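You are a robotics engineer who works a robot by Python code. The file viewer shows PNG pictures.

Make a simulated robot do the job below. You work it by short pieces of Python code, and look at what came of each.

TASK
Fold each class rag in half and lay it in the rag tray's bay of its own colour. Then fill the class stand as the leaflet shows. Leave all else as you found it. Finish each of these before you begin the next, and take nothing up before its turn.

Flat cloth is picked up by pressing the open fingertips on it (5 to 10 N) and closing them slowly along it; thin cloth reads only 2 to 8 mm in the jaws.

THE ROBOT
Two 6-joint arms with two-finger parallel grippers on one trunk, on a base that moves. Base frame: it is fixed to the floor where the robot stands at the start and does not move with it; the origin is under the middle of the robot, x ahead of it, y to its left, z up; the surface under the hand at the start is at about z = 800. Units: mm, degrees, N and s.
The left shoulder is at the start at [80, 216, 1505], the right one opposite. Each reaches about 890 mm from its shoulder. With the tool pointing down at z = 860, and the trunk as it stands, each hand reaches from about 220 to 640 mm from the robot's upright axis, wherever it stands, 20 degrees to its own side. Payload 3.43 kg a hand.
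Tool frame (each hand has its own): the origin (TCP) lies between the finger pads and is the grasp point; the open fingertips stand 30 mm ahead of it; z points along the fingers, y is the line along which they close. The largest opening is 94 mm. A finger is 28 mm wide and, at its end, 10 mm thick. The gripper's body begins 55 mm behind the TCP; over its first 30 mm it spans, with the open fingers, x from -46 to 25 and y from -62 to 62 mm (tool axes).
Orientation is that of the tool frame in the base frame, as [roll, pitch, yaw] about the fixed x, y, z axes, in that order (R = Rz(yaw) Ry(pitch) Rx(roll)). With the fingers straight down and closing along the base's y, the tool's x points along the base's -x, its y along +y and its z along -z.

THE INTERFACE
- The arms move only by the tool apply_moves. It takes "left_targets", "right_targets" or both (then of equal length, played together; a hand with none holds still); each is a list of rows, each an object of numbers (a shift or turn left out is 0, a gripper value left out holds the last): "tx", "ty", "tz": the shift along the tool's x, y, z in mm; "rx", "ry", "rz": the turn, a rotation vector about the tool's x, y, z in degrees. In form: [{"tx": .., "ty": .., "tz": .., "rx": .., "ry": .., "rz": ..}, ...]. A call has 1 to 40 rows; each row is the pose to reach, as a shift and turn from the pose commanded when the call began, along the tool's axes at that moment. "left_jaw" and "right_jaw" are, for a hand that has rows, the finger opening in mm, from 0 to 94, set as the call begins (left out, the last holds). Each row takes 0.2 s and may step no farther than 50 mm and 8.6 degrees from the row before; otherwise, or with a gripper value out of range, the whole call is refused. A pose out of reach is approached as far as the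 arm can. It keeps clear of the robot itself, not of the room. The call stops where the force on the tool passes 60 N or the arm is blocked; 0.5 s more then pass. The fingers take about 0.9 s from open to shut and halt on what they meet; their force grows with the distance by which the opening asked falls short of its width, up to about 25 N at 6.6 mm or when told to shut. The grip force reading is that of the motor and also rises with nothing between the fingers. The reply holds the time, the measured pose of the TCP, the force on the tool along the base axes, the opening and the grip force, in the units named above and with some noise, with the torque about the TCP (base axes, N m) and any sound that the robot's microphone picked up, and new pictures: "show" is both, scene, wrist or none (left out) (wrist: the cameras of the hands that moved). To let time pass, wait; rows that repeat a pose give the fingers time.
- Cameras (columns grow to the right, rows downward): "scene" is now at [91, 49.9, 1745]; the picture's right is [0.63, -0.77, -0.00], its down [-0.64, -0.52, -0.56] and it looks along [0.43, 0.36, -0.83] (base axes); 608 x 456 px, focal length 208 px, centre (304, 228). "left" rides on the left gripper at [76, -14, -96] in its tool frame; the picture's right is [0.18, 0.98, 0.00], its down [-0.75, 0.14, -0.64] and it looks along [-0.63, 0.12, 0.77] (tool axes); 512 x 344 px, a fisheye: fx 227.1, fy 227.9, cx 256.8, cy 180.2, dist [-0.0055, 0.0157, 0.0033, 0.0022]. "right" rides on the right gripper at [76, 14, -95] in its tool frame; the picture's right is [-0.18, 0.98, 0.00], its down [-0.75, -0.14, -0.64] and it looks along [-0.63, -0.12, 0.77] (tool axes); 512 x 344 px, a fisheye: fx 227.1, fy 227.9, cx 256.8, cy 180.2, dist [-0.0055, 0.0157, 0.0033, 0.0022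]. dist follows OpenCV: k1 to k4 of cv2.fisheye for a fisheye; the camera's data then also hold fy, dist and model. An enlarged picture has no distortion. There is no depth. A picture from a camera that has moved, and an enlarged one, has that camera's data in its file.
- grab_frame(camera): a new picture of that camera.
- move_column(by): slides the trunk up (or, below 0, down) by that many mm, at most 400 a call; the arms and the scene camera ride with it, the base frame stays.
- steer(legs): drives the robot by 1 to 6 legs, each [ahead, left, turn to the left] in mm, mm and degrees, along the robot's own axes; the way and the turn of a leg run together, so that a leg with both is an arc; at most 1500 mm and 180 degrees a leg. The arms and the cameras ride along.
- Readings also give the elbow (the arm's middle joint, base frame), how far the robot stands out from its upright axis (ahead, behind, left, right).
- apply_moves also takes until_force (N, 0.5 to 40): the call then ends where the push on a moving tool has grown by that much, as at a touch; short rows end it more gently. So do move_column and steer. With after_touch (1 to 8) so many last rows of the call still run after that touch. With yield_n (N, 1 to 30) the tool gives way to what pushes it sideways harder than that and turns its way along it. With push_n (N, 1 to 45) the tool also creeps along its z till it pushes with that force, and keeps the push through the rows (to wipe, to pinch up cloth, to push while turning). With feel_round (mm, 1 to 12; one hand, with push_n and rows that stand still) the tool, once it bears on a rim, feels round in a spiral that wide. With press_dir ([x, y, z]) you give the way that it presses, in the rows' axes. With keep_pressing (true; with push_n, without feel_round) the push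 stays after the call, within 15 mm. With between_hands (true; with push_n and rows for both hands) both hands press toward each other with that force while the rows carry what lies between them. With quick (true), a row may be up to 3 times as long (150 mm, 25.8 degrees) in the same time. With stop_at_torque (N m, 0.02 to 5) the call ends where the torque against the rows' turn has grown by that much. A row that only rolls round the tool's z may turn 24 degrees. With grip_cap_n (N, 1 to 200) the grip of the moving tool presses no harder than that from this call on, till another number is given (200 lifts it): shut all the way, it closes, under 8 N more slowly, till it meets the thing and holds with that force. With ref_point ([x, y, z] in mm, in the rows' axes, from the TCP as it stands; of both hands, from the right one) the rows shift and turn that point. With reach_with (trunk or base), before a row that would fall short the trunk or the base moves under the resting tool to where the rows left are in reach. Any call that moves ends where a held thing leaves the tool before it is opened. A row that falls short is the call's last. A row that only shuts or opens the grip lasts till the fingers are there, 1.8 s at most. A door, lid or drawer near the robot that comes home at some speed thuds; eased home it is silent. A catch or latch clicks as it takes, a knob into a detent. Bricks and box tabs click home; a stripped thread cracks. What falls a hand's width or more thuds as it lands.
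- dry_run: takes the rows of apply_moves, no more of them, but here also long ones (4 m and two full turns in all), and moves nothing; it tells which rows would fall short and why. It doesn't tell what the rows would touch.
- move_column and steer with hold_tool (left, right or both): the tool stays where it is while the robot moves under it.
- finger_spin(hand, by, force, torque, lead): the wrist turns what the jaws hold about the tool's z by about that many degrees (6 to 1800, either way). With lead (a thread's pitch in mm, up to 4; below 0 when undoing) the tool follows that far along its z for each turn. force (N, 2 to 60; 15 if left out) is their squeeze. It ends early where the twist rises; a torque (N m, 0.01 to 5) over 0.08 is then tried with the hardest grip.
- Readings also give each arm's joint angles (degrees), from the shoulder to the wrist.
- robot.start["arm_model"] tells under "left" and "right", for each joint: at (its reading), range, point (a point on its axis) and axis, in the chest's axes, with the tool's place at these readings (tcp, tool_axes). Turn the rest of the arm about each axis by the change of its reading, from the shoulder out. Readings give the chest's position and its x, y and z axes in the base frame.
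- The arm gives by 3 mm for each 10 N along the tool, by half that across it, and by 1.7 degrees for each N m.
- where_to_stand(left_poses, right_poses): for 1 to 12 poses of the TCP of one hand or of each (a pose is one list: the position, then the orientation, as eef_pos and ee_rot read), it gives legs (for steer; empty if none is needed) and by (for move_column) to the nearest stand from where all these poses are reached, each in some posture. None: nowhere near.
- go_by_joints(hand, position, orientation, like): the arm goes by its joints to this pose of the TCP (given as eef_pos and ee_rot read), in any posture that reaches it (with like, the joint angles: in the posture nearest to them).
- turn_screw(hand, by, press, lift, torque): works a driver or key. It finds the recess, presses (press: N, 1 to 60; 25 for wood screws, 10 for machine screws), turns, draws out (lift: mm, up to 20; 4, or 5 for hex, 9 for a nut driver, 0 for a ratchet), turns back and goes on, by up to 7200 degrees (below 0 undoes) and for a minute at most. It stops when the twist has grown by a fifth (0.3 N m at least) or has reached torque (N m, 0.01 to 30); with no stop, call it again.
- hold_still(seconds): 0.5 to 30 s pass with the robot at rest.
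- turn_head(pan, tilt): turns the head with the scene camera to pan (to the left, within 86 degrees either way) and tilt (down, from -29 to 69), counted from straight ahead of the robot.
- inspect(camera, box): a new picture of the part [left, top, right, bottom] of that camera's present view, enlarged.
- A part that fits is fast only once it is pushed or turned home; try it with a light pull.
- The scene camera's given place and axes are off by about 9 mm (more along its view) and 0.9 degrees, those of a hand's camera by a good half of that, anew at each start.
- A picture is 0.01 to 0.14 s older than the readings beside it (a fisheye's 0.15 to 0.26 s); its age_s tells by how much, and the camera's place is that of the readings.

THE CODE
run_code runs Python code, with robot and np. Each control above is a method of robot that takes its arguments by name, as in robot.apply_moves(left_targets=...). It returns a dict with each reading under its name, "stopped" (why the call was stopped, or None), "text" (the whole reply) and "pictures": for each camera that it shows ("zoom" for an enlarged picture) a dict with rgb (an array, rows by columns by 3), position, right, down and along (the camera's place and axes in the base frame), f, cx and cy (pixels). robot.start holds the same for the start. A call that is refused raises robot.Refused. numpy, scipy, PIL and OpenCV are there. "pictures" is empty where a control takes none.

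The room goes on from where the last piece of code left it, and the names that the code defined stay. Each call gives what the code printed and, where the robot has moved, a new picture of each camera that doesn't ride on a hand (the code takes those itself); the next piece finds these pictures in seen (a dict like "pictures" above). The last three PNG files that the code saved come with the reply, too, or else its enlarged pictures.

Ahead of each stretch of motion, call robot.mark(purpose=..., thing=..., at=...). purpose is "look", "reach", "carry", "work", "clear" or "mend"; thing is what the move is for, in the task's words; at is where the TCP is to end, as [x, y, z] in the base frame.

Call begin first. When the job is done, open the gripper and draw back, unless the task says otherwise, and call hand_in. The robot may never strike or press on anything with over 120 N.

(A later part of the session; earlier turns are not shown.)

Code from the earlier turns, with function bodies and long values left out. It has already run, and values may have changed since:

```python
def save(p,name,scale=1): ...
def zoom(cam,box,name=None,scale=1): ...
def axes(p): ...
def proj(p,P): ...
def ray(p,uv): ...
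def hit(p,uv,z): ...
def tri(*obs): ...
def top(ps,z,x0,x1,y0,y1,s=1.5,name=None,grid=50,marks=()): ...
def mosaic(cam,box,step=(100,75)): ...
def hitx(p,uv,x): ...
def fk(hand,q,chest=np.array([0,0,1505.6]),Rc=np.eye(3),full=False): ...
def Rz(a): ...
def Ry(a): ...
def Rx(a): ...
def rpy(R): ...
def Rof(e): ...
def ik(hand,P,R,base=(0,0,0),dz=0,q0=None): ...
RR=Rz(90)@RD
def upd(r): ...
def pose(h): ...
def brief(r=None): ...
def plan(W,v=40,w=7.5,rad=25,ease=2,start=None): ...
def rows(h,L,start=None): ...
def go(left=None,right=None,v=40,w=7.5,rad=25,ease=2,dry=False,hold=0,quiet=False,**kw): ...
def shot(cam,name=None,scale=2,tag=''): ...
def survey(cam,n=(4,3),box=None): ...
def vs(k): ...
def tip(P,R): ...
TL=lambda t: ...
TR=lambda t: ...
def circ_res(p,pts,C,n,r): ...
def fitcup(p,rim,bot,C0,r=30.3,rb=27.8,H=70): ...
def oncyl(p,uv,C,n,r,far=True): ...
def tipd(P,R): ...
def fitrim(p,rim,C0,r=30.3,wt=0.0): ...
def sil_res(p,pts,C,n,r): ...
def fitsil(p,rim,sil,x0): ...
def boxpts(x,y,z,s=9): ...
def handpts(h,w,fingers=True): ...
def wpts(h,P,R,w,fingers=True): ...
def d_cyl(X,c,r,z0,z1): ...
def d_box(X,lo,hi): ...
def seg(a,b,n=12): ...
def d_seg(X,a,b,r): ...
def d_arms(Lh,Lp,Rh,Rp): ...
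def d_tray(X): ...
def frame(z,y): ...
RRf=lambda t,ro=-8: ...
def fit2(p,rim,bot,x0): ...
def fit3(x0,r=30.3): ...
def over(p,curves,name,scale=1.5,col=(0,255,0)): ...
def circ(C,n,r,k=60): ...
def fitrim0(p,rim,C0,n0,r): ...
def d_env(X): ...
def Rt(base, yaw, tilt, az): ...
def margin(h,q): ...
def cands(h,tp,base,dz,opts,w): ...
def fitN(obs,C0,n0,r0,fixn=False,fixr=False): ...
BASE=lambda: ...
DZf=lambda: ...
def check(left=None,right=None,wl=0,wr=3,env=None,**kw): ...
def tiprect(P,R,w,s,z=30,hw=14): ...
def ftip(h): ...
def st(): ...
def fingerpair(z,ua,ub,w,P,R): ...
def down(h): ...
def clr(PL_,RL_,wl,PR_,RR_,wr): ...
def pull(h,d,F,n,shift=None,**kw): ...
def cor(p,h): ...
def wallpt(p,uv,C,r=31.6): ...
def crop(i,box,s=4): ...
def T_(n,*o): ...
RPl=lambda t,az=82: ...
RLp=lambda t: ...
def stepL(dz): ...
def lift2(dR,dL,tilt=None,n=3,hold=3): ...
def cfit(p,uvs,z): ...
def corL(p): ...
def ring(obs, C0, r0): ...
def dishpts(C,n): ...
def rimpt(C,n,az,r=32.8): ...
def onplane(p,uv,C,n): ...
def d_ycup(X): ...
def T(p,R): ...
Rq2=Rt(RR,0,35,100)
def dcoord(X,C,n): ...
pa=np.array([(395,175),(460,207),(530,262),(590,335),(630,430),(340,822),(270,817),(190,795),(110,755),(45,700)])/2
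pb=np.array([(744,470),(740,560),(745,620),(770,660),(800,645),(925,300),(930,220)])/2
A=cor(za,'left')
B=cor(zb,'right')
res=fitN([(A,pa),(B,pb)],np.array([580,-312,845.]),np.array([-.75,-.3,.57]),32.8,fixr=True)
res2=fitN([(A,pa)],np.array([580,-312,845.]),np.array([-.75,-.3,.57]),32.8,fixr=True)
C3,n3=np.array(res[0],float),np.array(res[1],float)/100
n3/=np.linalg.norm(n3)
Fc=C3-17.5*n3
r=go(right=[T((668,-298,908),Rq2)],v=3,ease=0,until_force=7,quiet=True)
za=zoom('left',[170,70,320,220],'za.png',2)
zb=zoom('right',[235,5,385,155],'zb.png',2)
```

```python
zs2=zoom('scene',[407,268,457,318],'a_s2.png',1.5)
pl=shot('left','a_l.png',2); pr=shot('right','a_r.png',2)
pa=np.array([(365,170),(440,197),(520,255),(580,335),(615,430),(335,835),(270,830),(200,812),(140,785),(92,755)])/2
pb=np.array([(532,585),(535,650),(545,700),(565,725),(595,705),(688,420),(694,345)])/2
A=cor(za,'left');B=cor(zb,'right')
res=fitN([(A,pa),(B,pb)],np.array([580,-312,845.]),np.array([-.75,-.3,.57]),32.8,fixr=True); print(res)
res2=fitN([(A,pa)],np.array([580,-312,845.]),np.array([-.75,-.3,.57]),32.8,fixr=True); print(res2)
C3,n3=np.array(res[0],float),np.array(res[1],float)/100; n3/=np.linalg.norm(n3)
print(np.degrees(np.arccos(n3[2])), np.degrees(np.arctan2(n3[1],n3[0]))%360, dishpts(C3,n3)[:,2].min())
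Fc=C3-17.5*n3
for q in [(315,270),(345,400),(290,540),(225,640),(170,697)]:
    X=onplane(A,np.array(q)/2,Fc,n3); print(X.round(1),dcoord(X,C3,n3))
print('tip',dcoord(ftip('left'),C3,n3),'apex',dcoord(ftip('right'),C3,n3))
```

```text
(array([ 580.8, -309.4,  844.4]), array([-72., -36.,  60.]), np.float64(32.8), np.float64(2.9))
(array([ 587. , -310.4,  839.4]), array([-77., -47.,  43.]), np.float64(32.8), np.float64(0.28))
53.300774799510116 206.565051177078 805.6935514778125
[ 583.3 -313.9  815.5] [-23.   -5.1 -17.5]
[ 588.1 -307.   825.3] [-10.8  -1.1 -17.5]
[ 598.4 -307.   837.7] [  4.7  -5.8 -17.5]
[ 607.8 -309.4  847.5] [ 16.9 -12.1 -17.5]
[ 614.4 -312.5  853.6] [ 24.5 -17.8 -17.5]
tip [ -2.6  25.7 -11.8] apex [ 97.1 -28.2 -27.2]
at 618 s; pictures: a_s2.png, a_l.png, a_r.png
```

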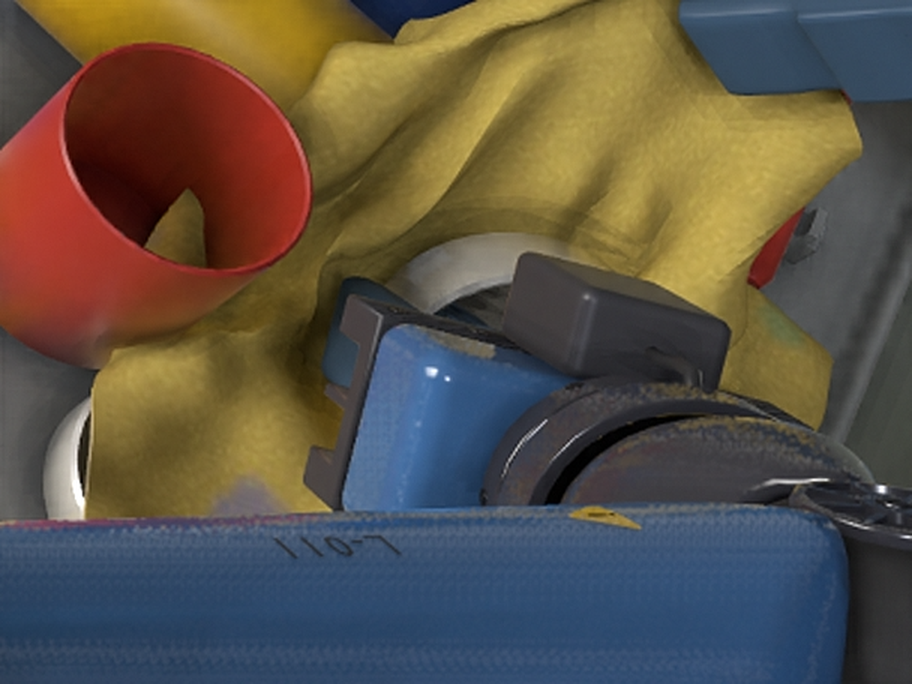

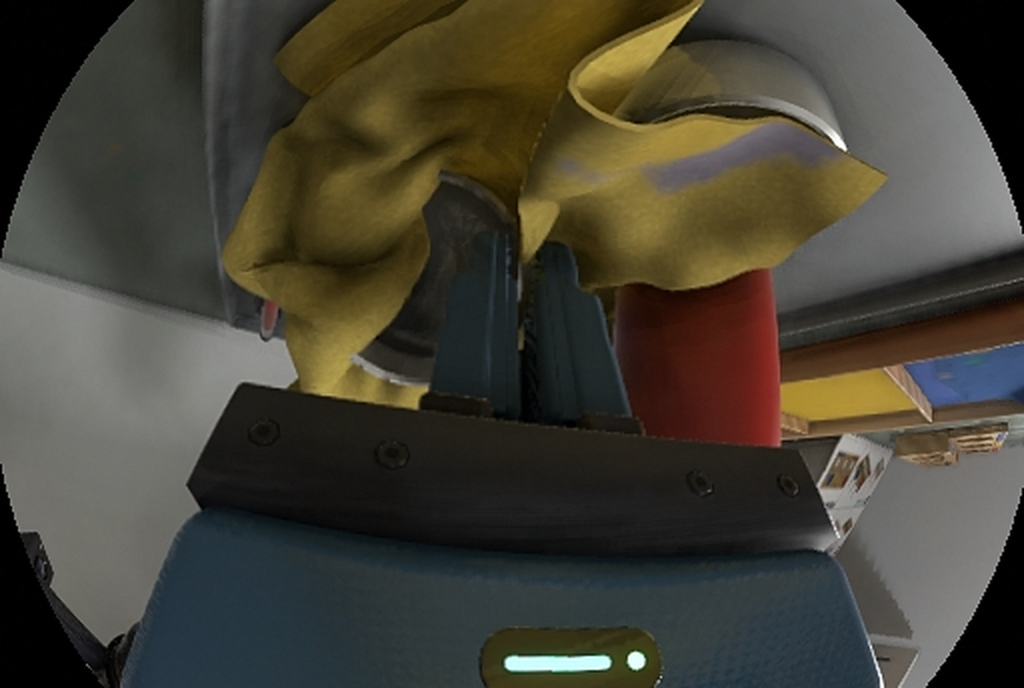

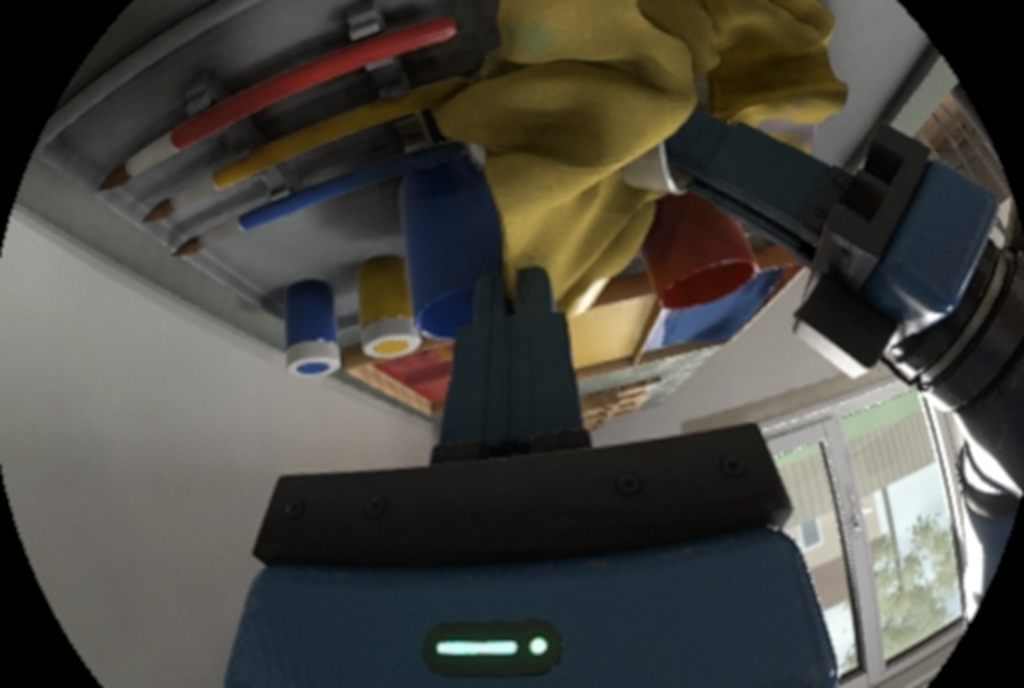

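```python
PLc=cor(pl,'left');PRc=cor(pr,'right')
top([PLc],809,420,640,-400,-160,s=3.5,name='t1.png',grid=20)
top([PRc],809,420,640,-400,-160,s=3.5,name='t2.png',grid=20)
print(PLc['position'],PRc['position'])
```

```text
[ 462.9 -345.3  895.4] [ 663.7 -438.6  968. ]
at 618 s; pictures: t1.png, t2.png
```

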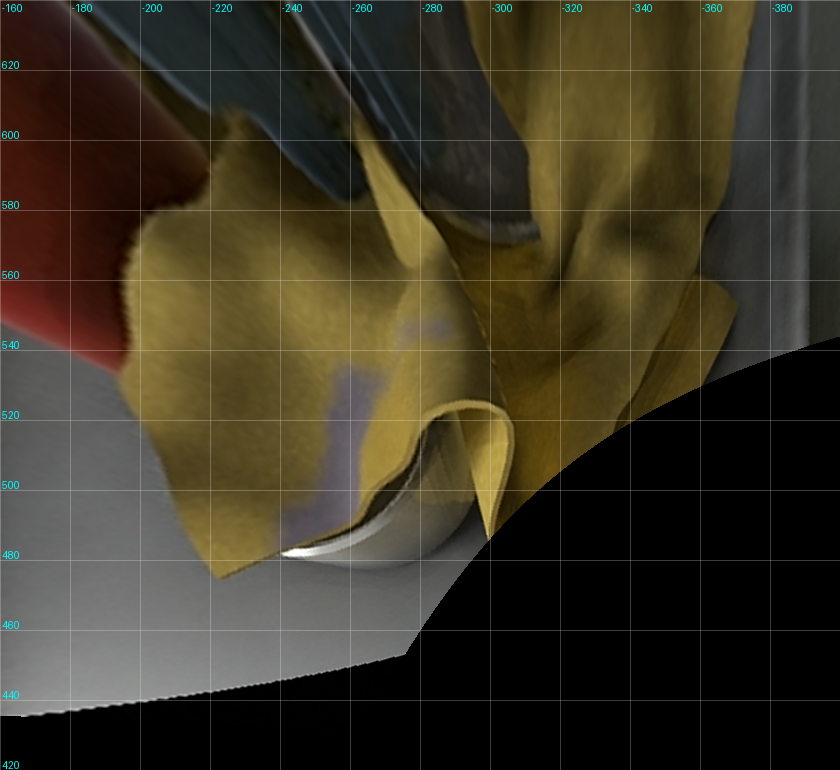

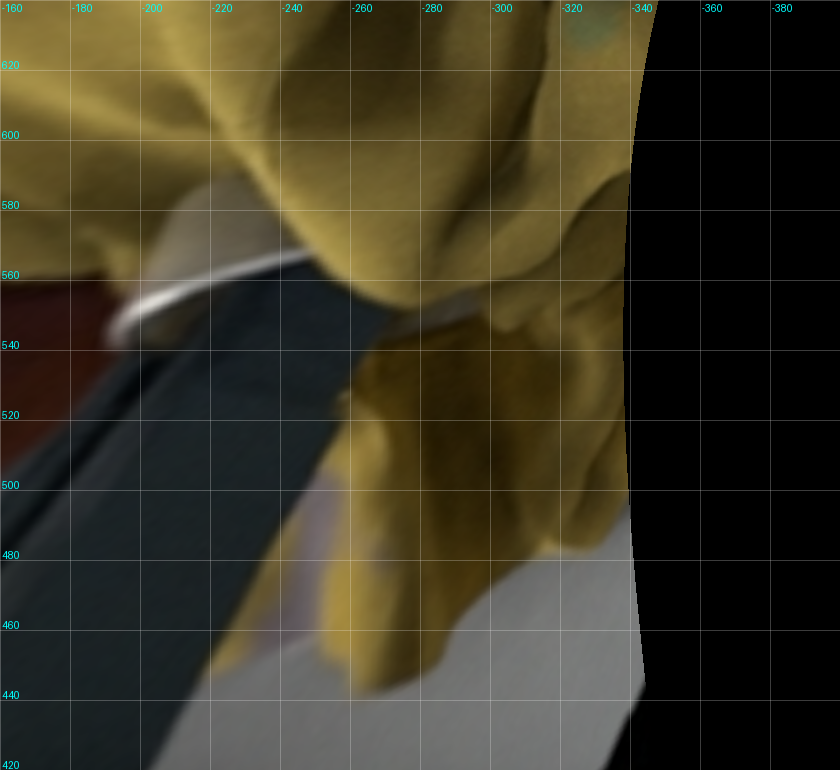

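```python
A0=np.array([571,-314,806.4])
def arc(el,az,rr=139): 
    e,a=np.radians([el,az]); return A0+rr*np.array([np.cos(e)*np.cos(a),np.cos(e)*np.sin(a),np.sin(e)])
PL,RLn=pose('left')
for Rr,nm in [(Rq2,'Rq2'),(Rt(RR,15,38,112),'15,38,112'),(Rt(RR,25,40,125),'25,40,125')]:
  for el,az in [(53,12),(61,16),(68,20),(72,22)]:
    print(nm,arc(el,az).round(0),clr(PL,RLn,8,T(arc(el,az),Rr)[0],Rr,2))
```

```text
Rq2 [ 653. -297.  917.] {'ik': (0, 0), 'elbow': (50, 46), 'env': (32, 37), 'arms': 30, 'zmin': (827, 908)}
Rq2 [ 636. -295.  928.] {'ik': (0, 0), 'elbow': (50, 56), 'env': (32, 48), 'arms': 21, 'zmin': (827, 919)}
Rq2 [ 620. -296.  935.] {'ik': (0, 0), 'elbow': (50, 63), 'env': (32, 58), 'arms': 16, 'zmin': (827, 926)}
Rq2 [ 611. -298.  939.] {'ik': (0, 0), 'elbow': (50, 67), 'env': (32, 65), 'arms': 15, 'zmin': (827, 930)}
15,38,112 [ 653. -297.  917.] {'ik': (0, 2), 'elbow': (50, 12), 'env': (32, 36), 'arms': 65, 'zmin': (827, 908)}
15,38,112 [ 636. -295.  928.] {'ik': (0, 0), 'elbow': (50, 38), 'env': (32, 45), 'arms': 45, 'zmin': (827, 919)}
15,38,112 [ 620. -296.  935.] {'ik': (0, 0), 'elbow': (50, 49), 'env': (32, 56), 'arms': 31, 'zmin': (827, 926)}
15,38,112 [ 611. -298.  939.] {'ik': (0, 0), 'elbow': (50, 54), 'env': (32, 63), 'arms': 26, 'zmin': (827, 929)}
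25,40,125 [ 653. -297.  917.] {'ik': (0, 27), 'elbow': (50, 12), 'env': (32, 34), 'arms': 67, 'zmin': (827, 907)}
25,40,125 [ 636. -295.  928.] {'ik': (0, 11), 'elbow': (50, 12), 'env': (32, 43), 'arms': 52, 'zmin': (827, 918)}
25,40,125 [ 620. -296.  935.] {'ik': (0, 0), 'elbow': (50, 25), 'env': (32, 53), 'arms': 37, 'zmin': (827, 925)}
25,40,125 [ 611. -298.  939.] {'ik': (0, 0), 'elbow': (50, 35), 'env': (32, 60), 'arms': 28, 'zmin': (827, 929)}
at 618 s; pictures: none, as the robot has not moved
```

```python
Rq3=Rt(RR,8,36,106)
robot.mark(purpose='mend',thing='yellow rag',at=[float(x) for x in T(arc(66,19),Rq3)[0]])
r=go(right=[T(arc(53,12),Rq2),T(arc(60,16),Rt(RR,4,36,103)),T(arc(66,19),Rq3)],v=5,rad=5,ease=0,until_force=9,quiet=True); st(); print(r['left_grip_force'])
za=zoom('left',[170,70,320,220],'za.png',2)
pr=shot('right','a_r.png',2)
zs2=zoom('scene',[397,263,467,323],'a_s2.png',1.5)
```

```text
t 620.3 None | L tip [ 575.  -283.9  837.6] F [1.4, 1.5, 9.5] w 8.6 | R tip [ 625.9 -296.3  934.5] F [-2.4, -1.3, -11.4] w 1.8
11.1
at 620 s; pictures: scene, za.png, a_r.png, a_s2.png
```

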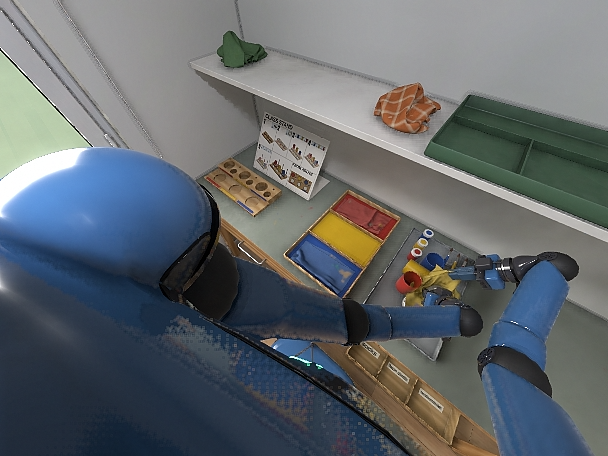

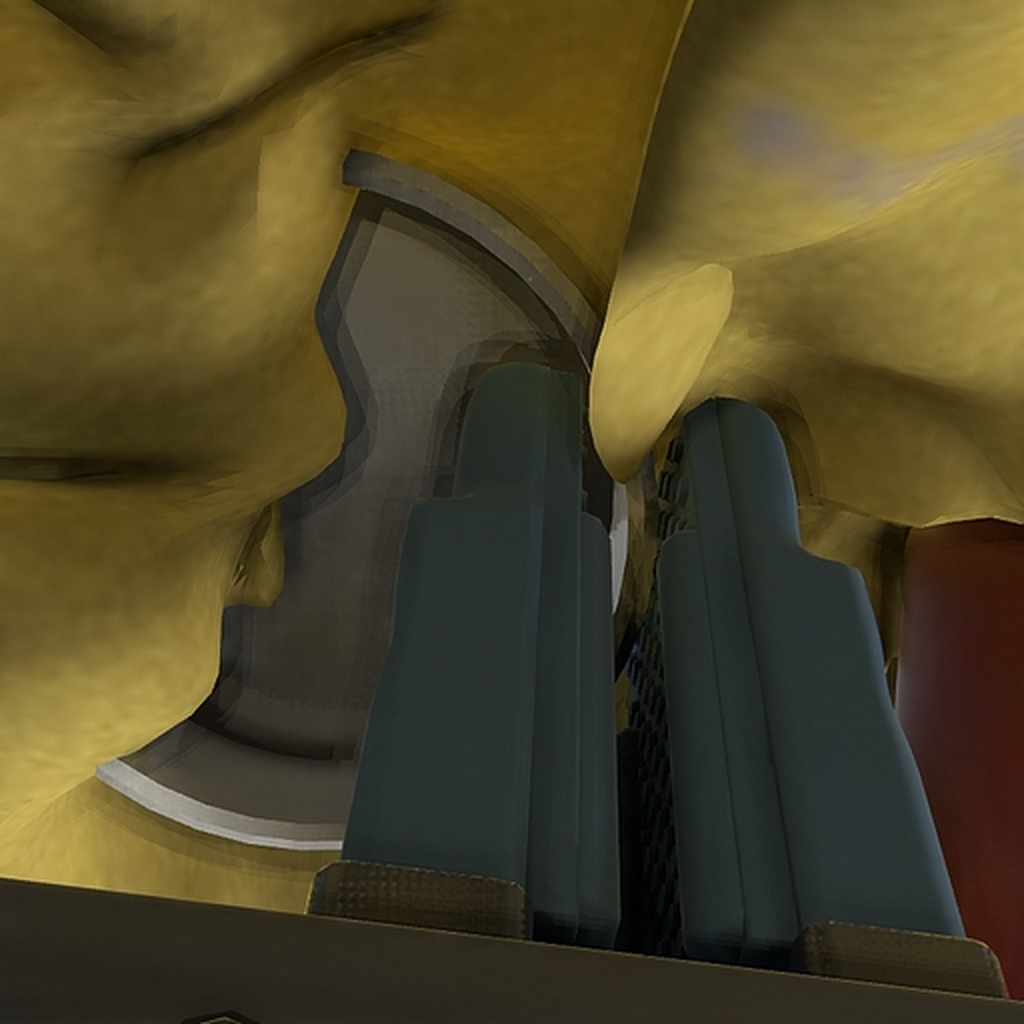

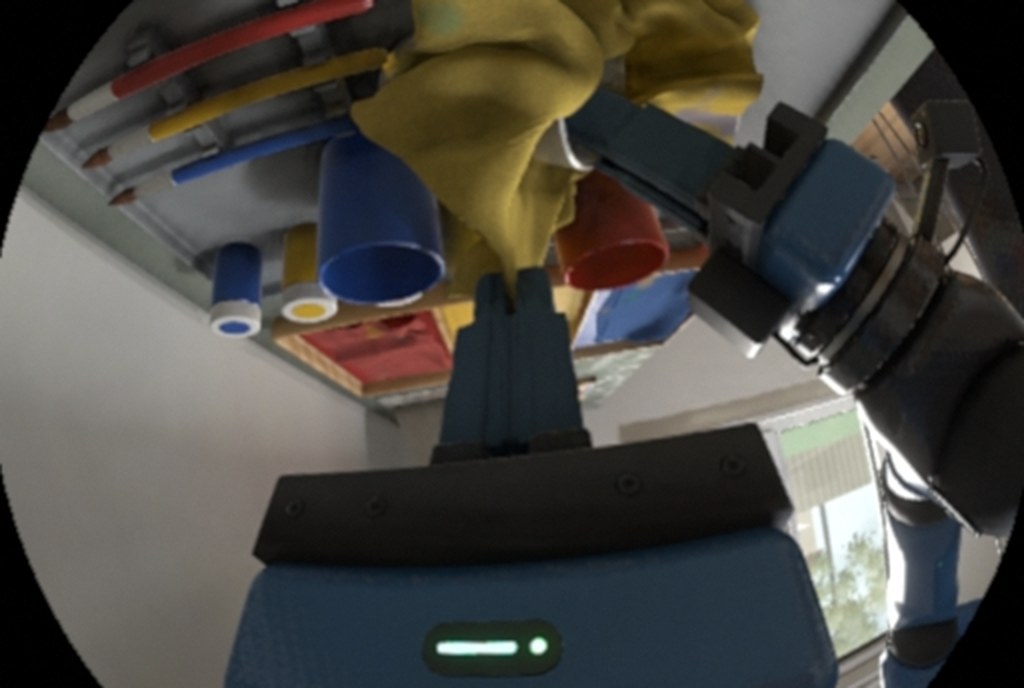

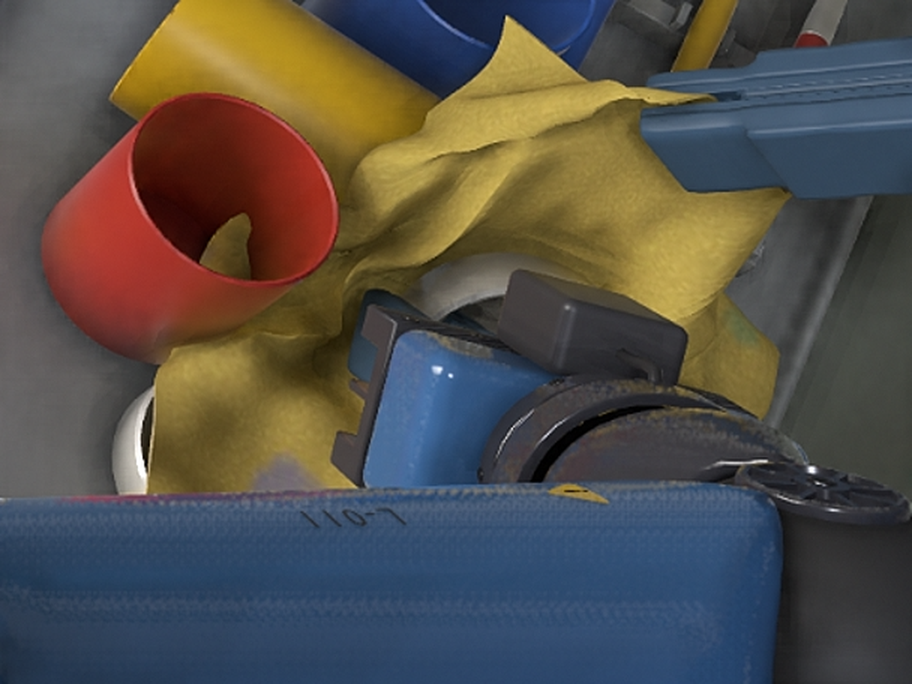

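```python
r=robot.hold_still(seconds=1.0); upd(r)
FL=np.array(r['left_mean force']);FR=np.array(r['right_mean force']);ML=np.array(r['left_ft_torque'])
print(FL,FR,ML,r['right_ft_torque'],r['left_gripper_width'],r['left_grip_force'])
PL,RLn=pose('left')
p0=PL+np.cross(FL,ML)/(FL@FL)*1000
pa=np.array([(350,167),(430,193),(510,245),(570,315),(335,837),(270,833),(200,817),(140,792),(100,768)])/2
A=cor(za,'left')
zb=zoom('right',[235,20,335,120],'zb.png',2); B=cor(zb,'right')
for z in [815,830,845,860]:
    X=p0+FL*(z-p0[2])/FL[2]; Y=ftip('right')+FR*(z-ftip('right')[2])/FR[2]
    print(X.round(0),dcoord(X,C3+[-1,-1,2],n3),Y.round(0),dcoord(Y,C3+[-1,-1,2],n3))
zc=zoom('left',[190,120,260,190],'zc.png',2)
```

```text
[ 1.9  1.9 10.1] [ -1.5  -1.6 -11.2] [-0.2 -0.6  0.1] [-0.22, 0.03, 0.0] 8.6 10.7
[ 610. -315.  815.] [-10.3 -17.1 -38.7] [ 610. -313.  815.] [ -9.8 -16.1 -39.4]
[ 613. -312.  830.] [  4.  -15.8 -32.9] [ 612. -311.  830.] [  3.8 -15.1 -32.6]
[ 615. -309.  845.] [ 18.4 -14.6 -27. ] [ 614. -309.  845.] [ 17.5 -14.  -25.8]
[ 618. -306.  860.] [ 32.7 -13.3 -21.1] [ 616. -307.  860.] [ 31.2 -13.  -19. ]
at 621 s; pictures: scene, zb.png, zc.png
```

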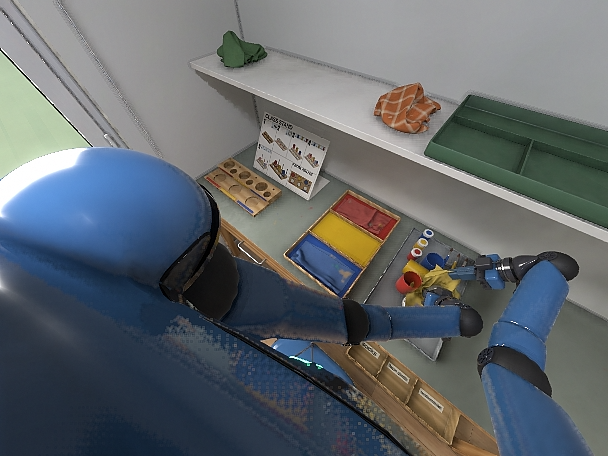

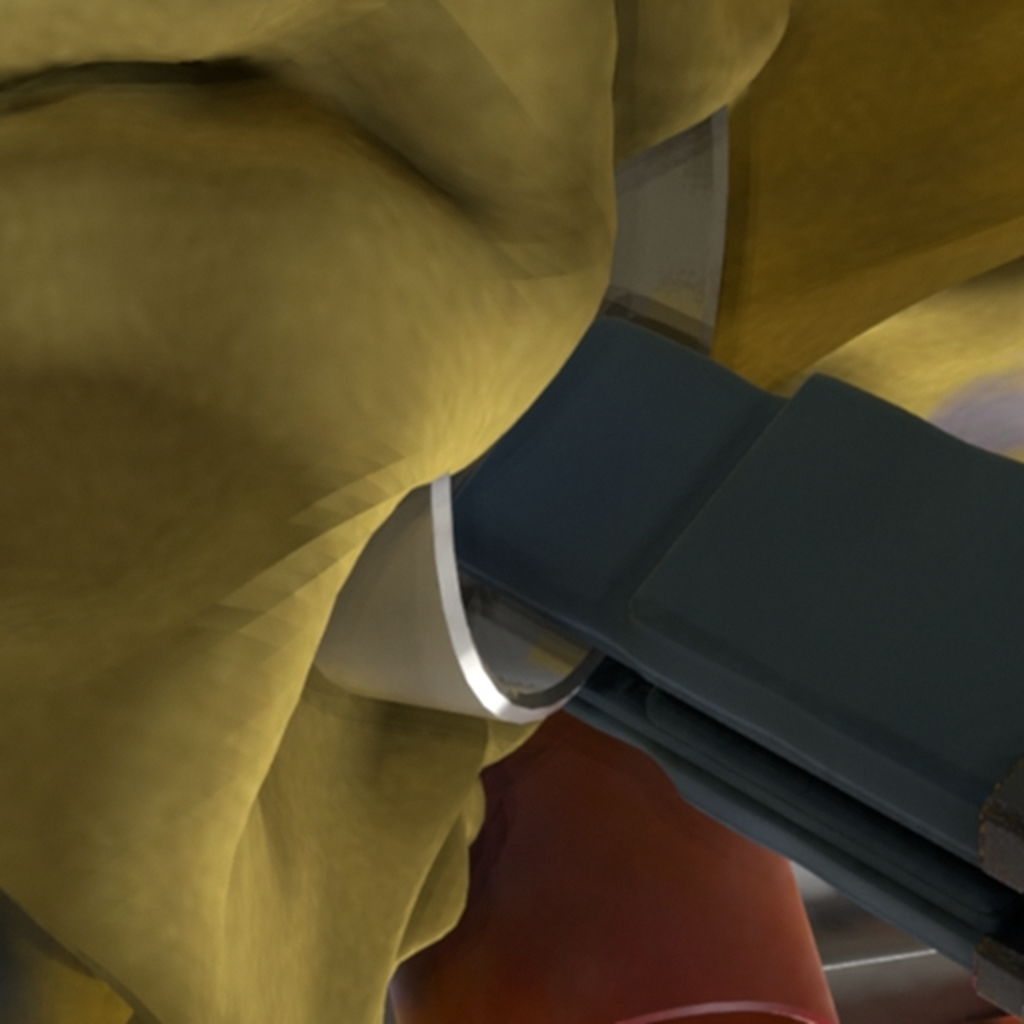

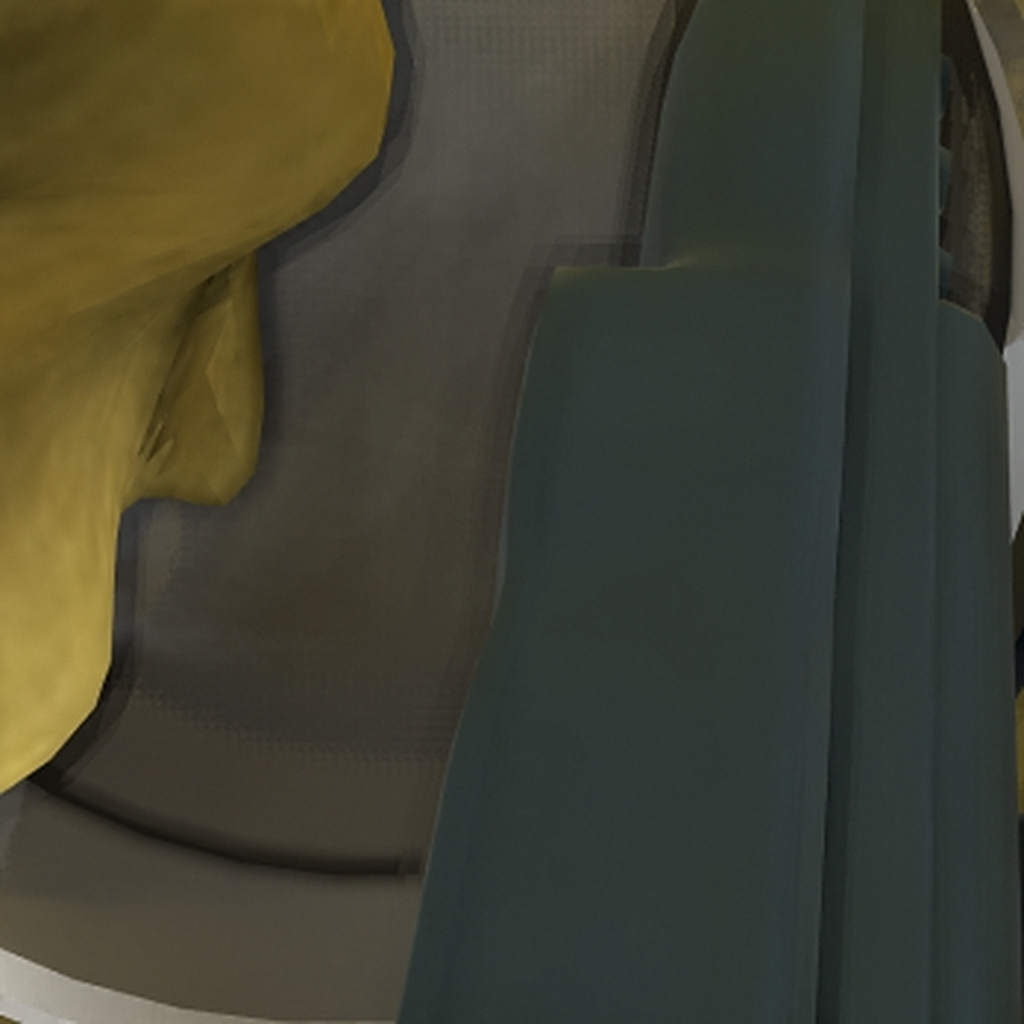

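```python
Rq4=Rt(RR,-7,30,90)
print(clr(PL,RLn,8,T((675,-301,922),Rq4)[0],Rq4,2), clr(PL,RLn,8,T((650,-299,929),Rq2)[0],Rq2,2))
def fline():
    r=robot.hold_still(seconds=0.6); upd(r)
    FL=np.array(r['left_mean force']);FR=np.array(r['right_mean force']);ML=np.array(r['left_ft_torque'])
    P=pose('left')[0]; p0=P+np.cross(FL,ML)/(FL@FL)*1000
    Cc=C3+[-1,-1,2]+(ftip('left')-Lref)
    print('FL',FL,'FR',FR,'|F|',np.linalg.norm(FR).round(1),'w',r['left_gripper_width'],r['right_gripper_width'])
    for z in [815,835,850,865]:
        X=p0+FL*(z-p0[2])/FL[2]; Y=ftip('right')+FR*(z-ftip('right')[2])/FR[2]
        print(X.round(0),dcoord(X,Cc,n3),Y.round(0),dcoord(Y,Cc,n3))
Lref=ftip('left').copy()
robot.mark(purpose='mend',thing='yellow rag',at=[float(x) for x in T((670,-301,923),Rq4)[0]])
r=go(right=[T((650,-299,929),Rq2),T((670,-301,923),Rq4)],v=5,rad=8,ease=1,quiet=True); st()
fline()
za=zoom('left',[170,70,320,220],'za.png',2)
zb=zoom('right',[235,5,385,155],'zb.png',2)
```

```text
{'ik': (0, 0), 'elbow': (51, 50), 'env': (34, 44), 'arms': 26, 'zmin': (829, 914)} {'ik': (0, 0), 'elbow': (51, 50), 'env': (34, 48), 'arms': 30, 'zmin': (829, 920)}
t 623.8 None | L tip [ 577.6 -284.2  839.6] F [9.8, 1.2, 9.4] w 9.6 | R tip [ 668.  -300.5  920.1] F [-10.3, -0.7, -11.5] w 1.8
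FL [10.3  0.5 10.3] FR [-10.   -0.6 -11.2] |F| 15.0 w 9.6 1.8
[ 569. -311.  815.] [-33.9   6.1 -10.1] [ 574. -305.  815.] [-29.6   8.6 -15.9]
[ 589. -310.  835.] [ -7.   -2.  -12.8] [ 592. -304.  835.] [ -3.8   1.5 -17.1]
[ 604. -309.  850.] [ 13.3  -8.1 -14.8] [ 605. -303.  850.] [ 15.6  -3.9 -18. ]
[ 619. -308.  865.] [ 33.5 -14.2 -16.9] [ 619. -303.  865.] [ 35.   -9.2 -18.9]
at 624 s; pictures: scene, za.png, zb.png
```

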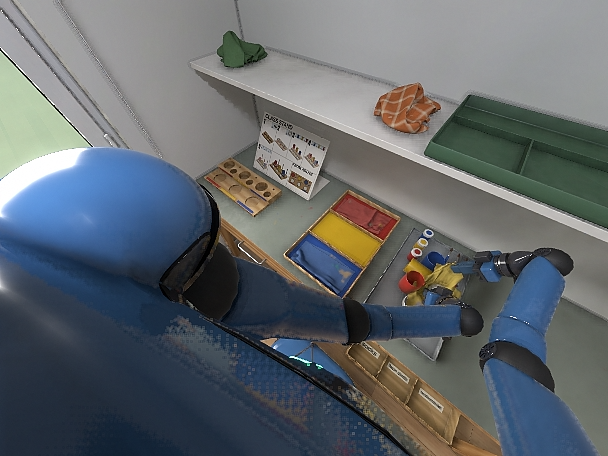

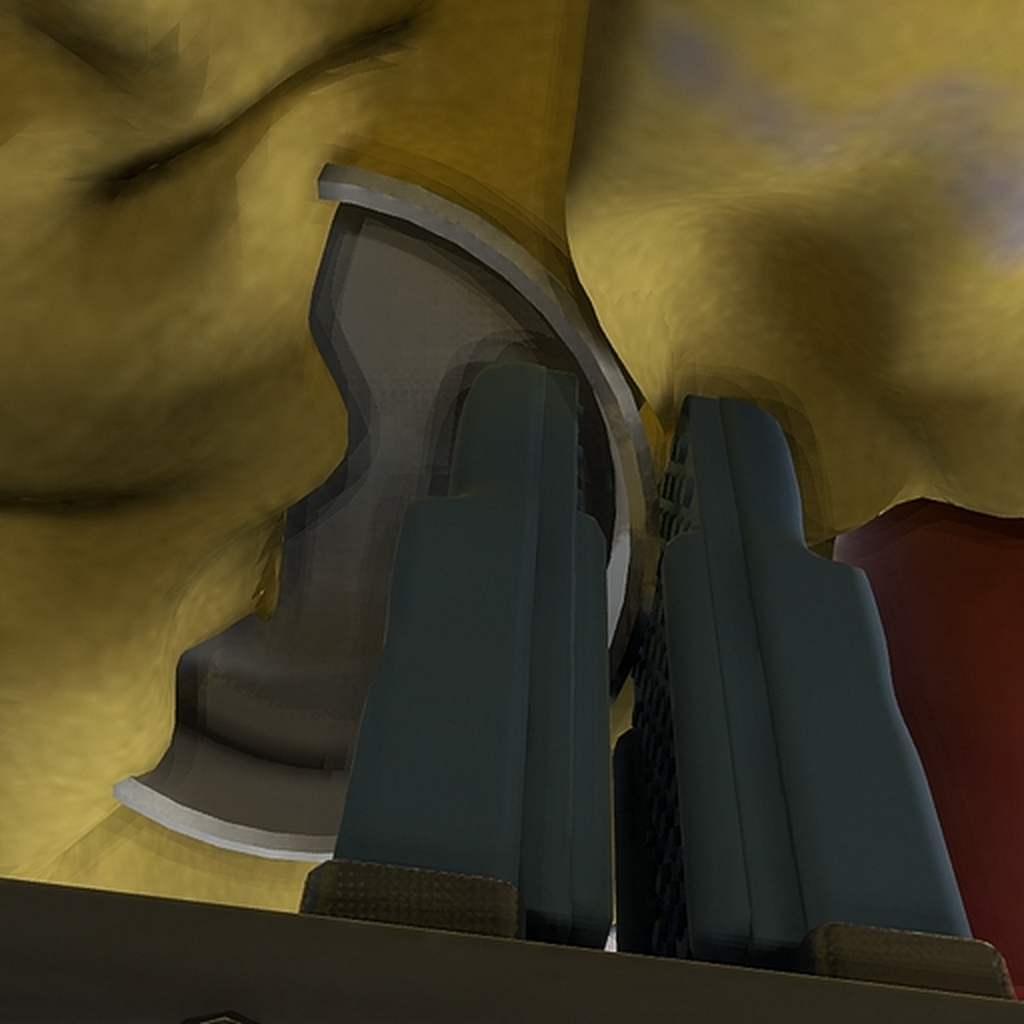

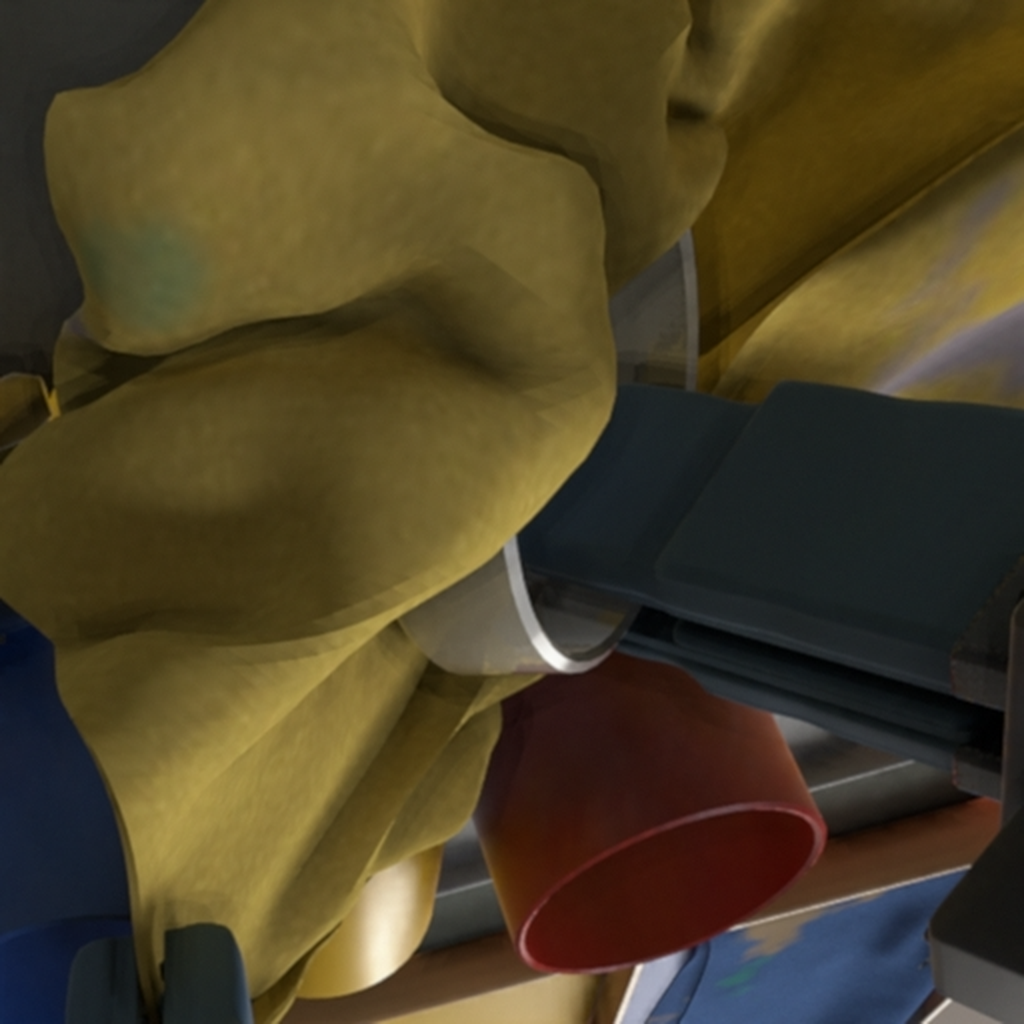

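```python
from scipy.spatial.transform import Rotation as Rot
Cc=C3+[-1,-1,2]+(ftip('left')-Lref)+np.array([1,1,1.])
PL,RLn=pose('left'); PR,RRn=pose('right')
def spin(a,C=None,n=None):
    C=Cc if C is None else C; n=n3 if n is None else n
    Q=Rot.from_rotvec(np.radians(a)*n).as_matrix(); return (C+Q@(PL-C),Q@RLn)
zs2=zoom('scene',[387,253,467,323],'a_s2.png',1.5)
for a in [0,-10,-20,-30,-40]:
    P,R=spin(a); print(a,(P+30*R[:,2]).round(0),R[:,2].round(2),clr(P,R,9,PR,RRn,2))
```

```text
0 [ 577. -284.  840.] [ 0.5  0.2 -0.8] {'ik': (0, 0), 'elbow': (51, 52), 'env': (35, 42), 'arms': 22, 'zmin': (831, 912)}
-10 [ 580. -283.  843.] [ 0.5  0.3 -0.8] {'ik': (0, 0), 'elbow': (46, 52), 'env': (37, 42), 'arms': 14, 'zmin': (833, 912)}
-20 [ 582. -282.  847.] [ 0.5  0.3 -0.8] {'ik': (0, 0), 'elbow': (40, 52), 'env': (37, 42), 'arms': 7, 'zmin': (836, 912)}
-30 [ 585. -282.  850.] [ 0.5  0.4 -0.8] {'ik': (0, 0), 'elbow': (31, 52), 'env': (39, 42), 'arms': 1, 'zmin': (838, 912)}
-40 [ 588. -283.  853.] [ 0.5  0.4 -0.8] {'ik': (2, 0), 'elbow': (12, 52), 'env': (40, 42), 'arms': -9, 'zmin': (841, 912)}
at 624 s; pictures: a_s2.png
```

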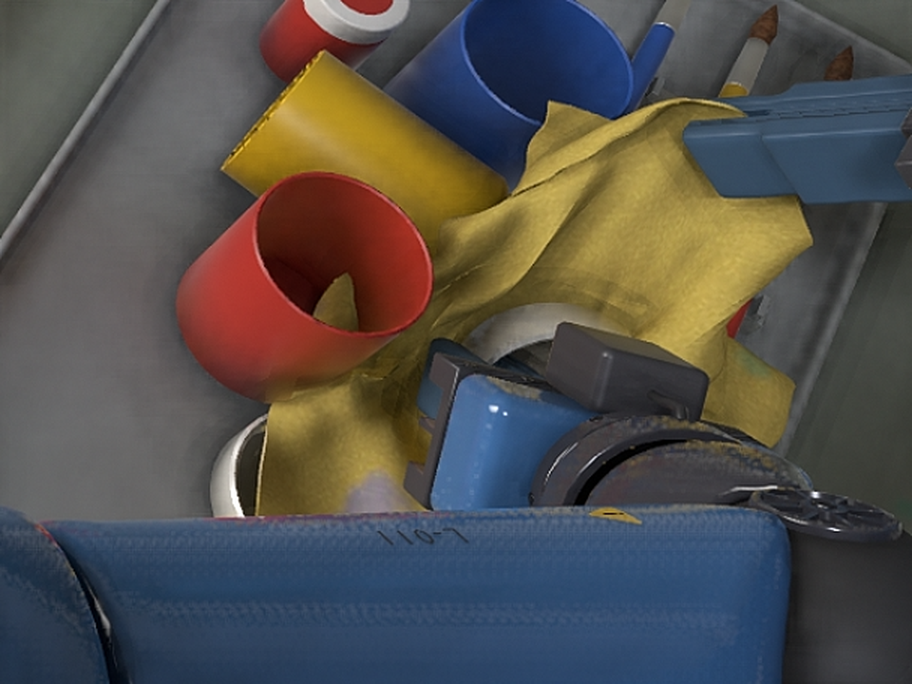

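```python
Fc=Cc-14*n3
ax=-RLn[:,2]
for Rr,nm in [(RRn,'now'),(Rt(RR,-3,34,96),'mid'),(Rq2,'Rq2')]:
  for a in [0,-15,-30,-38]:
    P,R=spin(a,Fc,ax); Q=R@RLn.T; nn=Q@n3; CC=Fc+Q@(Cc-Fc)
    print(nm,a,(P+30*R[:,2]).round(0),clr(P,R,9,T(ftip('right'),Rr)[0],Rr,2),nn.round(2),dishpts(CC,nn)[:,2].min().round(1))
```

```text
now 0 [ 577. -284.  840.] {'ik': (0, 0), 'elbow': (51, 52), 'env': (35, 42), 'arms': 22, 'zmin': (831, 912)} [-0.7 -0.4  0.6] 810.5
now -15 [ 582. -281.  843.] {'ik': (0, 0), 'elbow': (52, 52), 'env': (34, 42), 'arms': 21, 'zmin': (833, 912)} [-0.8 -0.3  0.6] 810.4
now -30 [ 587. -280.  847.] {'ik': (0, 0), 'elbow': (51, 52), 'env': (34, 42), 'arms': 18, 'zmin': (836, 912)} [-0.8 -0.2  0.6] 810.6
now -38 [ 590. -280.  849.] {'ik': (0, 0), 'elbow': (51, 52), 'env': (35, 42), 'arms': 17, 'zmin': (838, 912)} [-0.8 -0.2  0.6] 810.8
mid 0 [ 577. -284.  840.] {'ik': (0, 0), 'elbow': (51, 44), 'env': (35, 42), 'arms': 34, 'zmin': (831, 911)} [-0.7 -0.4  0.6] 810.5
mid -15 [ 582. -281.  843.] {'ik': (0, 0), 'elbow': (52, 44), 'env': (34, 42), 'arms': 32, 'zmin': (833, 911)} [-0.8 -0.3  0.6] 810.4
mid -30 [ 587. -280.  847.] {'ik': (0, 0), 'elbow': (51, 44), 'env': (34, 42), 'arms': 30, 'zmin': (836, 911)} [-0.8 -0.2  0.6] 810.6
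mid -38 [ 590. -280.  849.] {'ik': (0, 0), 'elbow': (51, 44), 'env': (35, 42), 'arms': 27, 'zmin': (838, 911)} [-0.8 -0.2  0.6] 810.8
Rq2 0 [ 577. -284.  840.] {'ik': (0, 0), 'elbow': (51, 37), 'env': (35, 42), 'arms': 45, 'zmin': (831, 911)} [-0.7 -0.4  0.6] 810.5
Rq2 -15 [ 582. -281.  843.] {'ik': (0, 0), 'elbow': (52, 37), 'env': (34, 42), 'arms': 43, 'zmin': (833, 911)} [-0.8 -0.3  0.6] 810.4
Rq2 -30 [ 587. -280.  847.] {'ik': (0, 0), 'elbow': (51, 37), 'env': (34, 42), 'arms': 40, 'zmin': (836, 911)} [-0.8 -0.2  0.6] 810.6
Rq2 -38 [ 590. -280.  849.] {'ik': (0, 0), 'elbow': (51, 37), 'env': (35, 42), 'arms': 38, 'zmin': (838, 911)} [-0.8 -0.2  0.6] 810.8
at 624 s; pictures: none, as the robot has not moved
```

```python
Rq5=Rt(RR,-3,34,96)
dz=np.array([0,0,-4.])
Ls=[(spin(a,Fc,ax)[0]+dz*f,spin(a,Fc,ax)[1]) for a,f in [(-11,.34),(-22,.67),(-32,1)]]
Rt0=ftip('right').copy()
Rs=[T(Rt0+np.array([0,0,-2.])*f,Rq5) for f in [.34,.67,1]]
robot.mark(purpose='mend',thing='dish caught in the yellow rag',at=[float(x) for x in Ls[-1][0]])
r=go(left=Ls,right=Rs,v=4,w=3.5,rad=2,ease=1,quiet=True); st()
Q=pose('left')[1]@RLn.T; n3b=Q@n3; C3b=pose('left')[0]+Q@(Cc-PL)
def fline2():
    r=robot.hold_still(seconds=0.6); upd(r)
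    FL=np.array(r['left_mean force']);FR=np.array(r['right_mean force']);ML=np.array(r['left_ft_torque'])
    P,R=pose('left'); p0=P+np.cross(FL,ML)/(FL@FL)*1000
    Q=R@RLn.T; nn=Q@n3; CC=P+Q@(Cc-PL)
    print('FL',FL,'FR',FR,'|F|',np.linalg.norm(FR).round(1),'w',r['left_gripper_width'],r['right_gripper_width'],'dish',CC.round(0),nn.round(2),dishpts(CC,nn)[:,2].min().round(1))
    for z in [815,835,850,865]:
        X=p0+FL*(z-p0[2])/FL[2]; Y=ftip('right')+FR*(z-ftip('right')[2])/FR[2]
        print(X.round(0),dcoord(X,CC,nn),Y.round(0),dcoord(Y,CC,nn))
    print('apex',dcoord(ftip('right'),CC,nn),'tip',dcoord(ftip('left'),CC,nn))
    return CC,nn
CC,nn=fline2()
za=zoom('left',[170,70,320,220],'za.png',2)
zb=zoom('right',[235,5,385,155],'zb.png',2)
zs2=zoom('scene',[387,253,467,323],'a_s2.png',1.5)
```

```text
t 626.7 None | L tip [ 590.3 -278.3  842.4] F [9.7, 3.7, 11.9] w 12.8 | R tip [ 667.2 -300.   917.6] F [-11.2, -2.9, -12.5] w 1.8
FL [10.9  3.  11.2] FR [-11.   -2.7 -12.3] |F| 16.7 w 13.0 1.8 dish [ 585. -306.  844.] [-0.8 -0.2  0.6] 805.6
[ 578. -330.  815.] [-30.8 -22.   -7.7] [ 576. -323.  815.] [-30.8 -14.2  -7.7]
[ 598. -325.  835.] [ -2.6 -21.6 -11.7] [ 594. -318.  835.] [ -3.8 -14.4 -10.1]
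[ 612. -320.  850.] [ 18.5 -21.3 -14.6] [ 607. -315.  850.] [ 16.4 -14.6 -11.9]
[ 627. -316.  865.] [ 39.6 -21.  -17.6] [ 621. -312.  865.] [ 36.7 -14.8 -13.8]
apex [107.8 -15.3 -20.1] tip [  6.1  25.  -10.8]
at 627 s; pictures: scene, za.png, zb.png, a_s2.png
```

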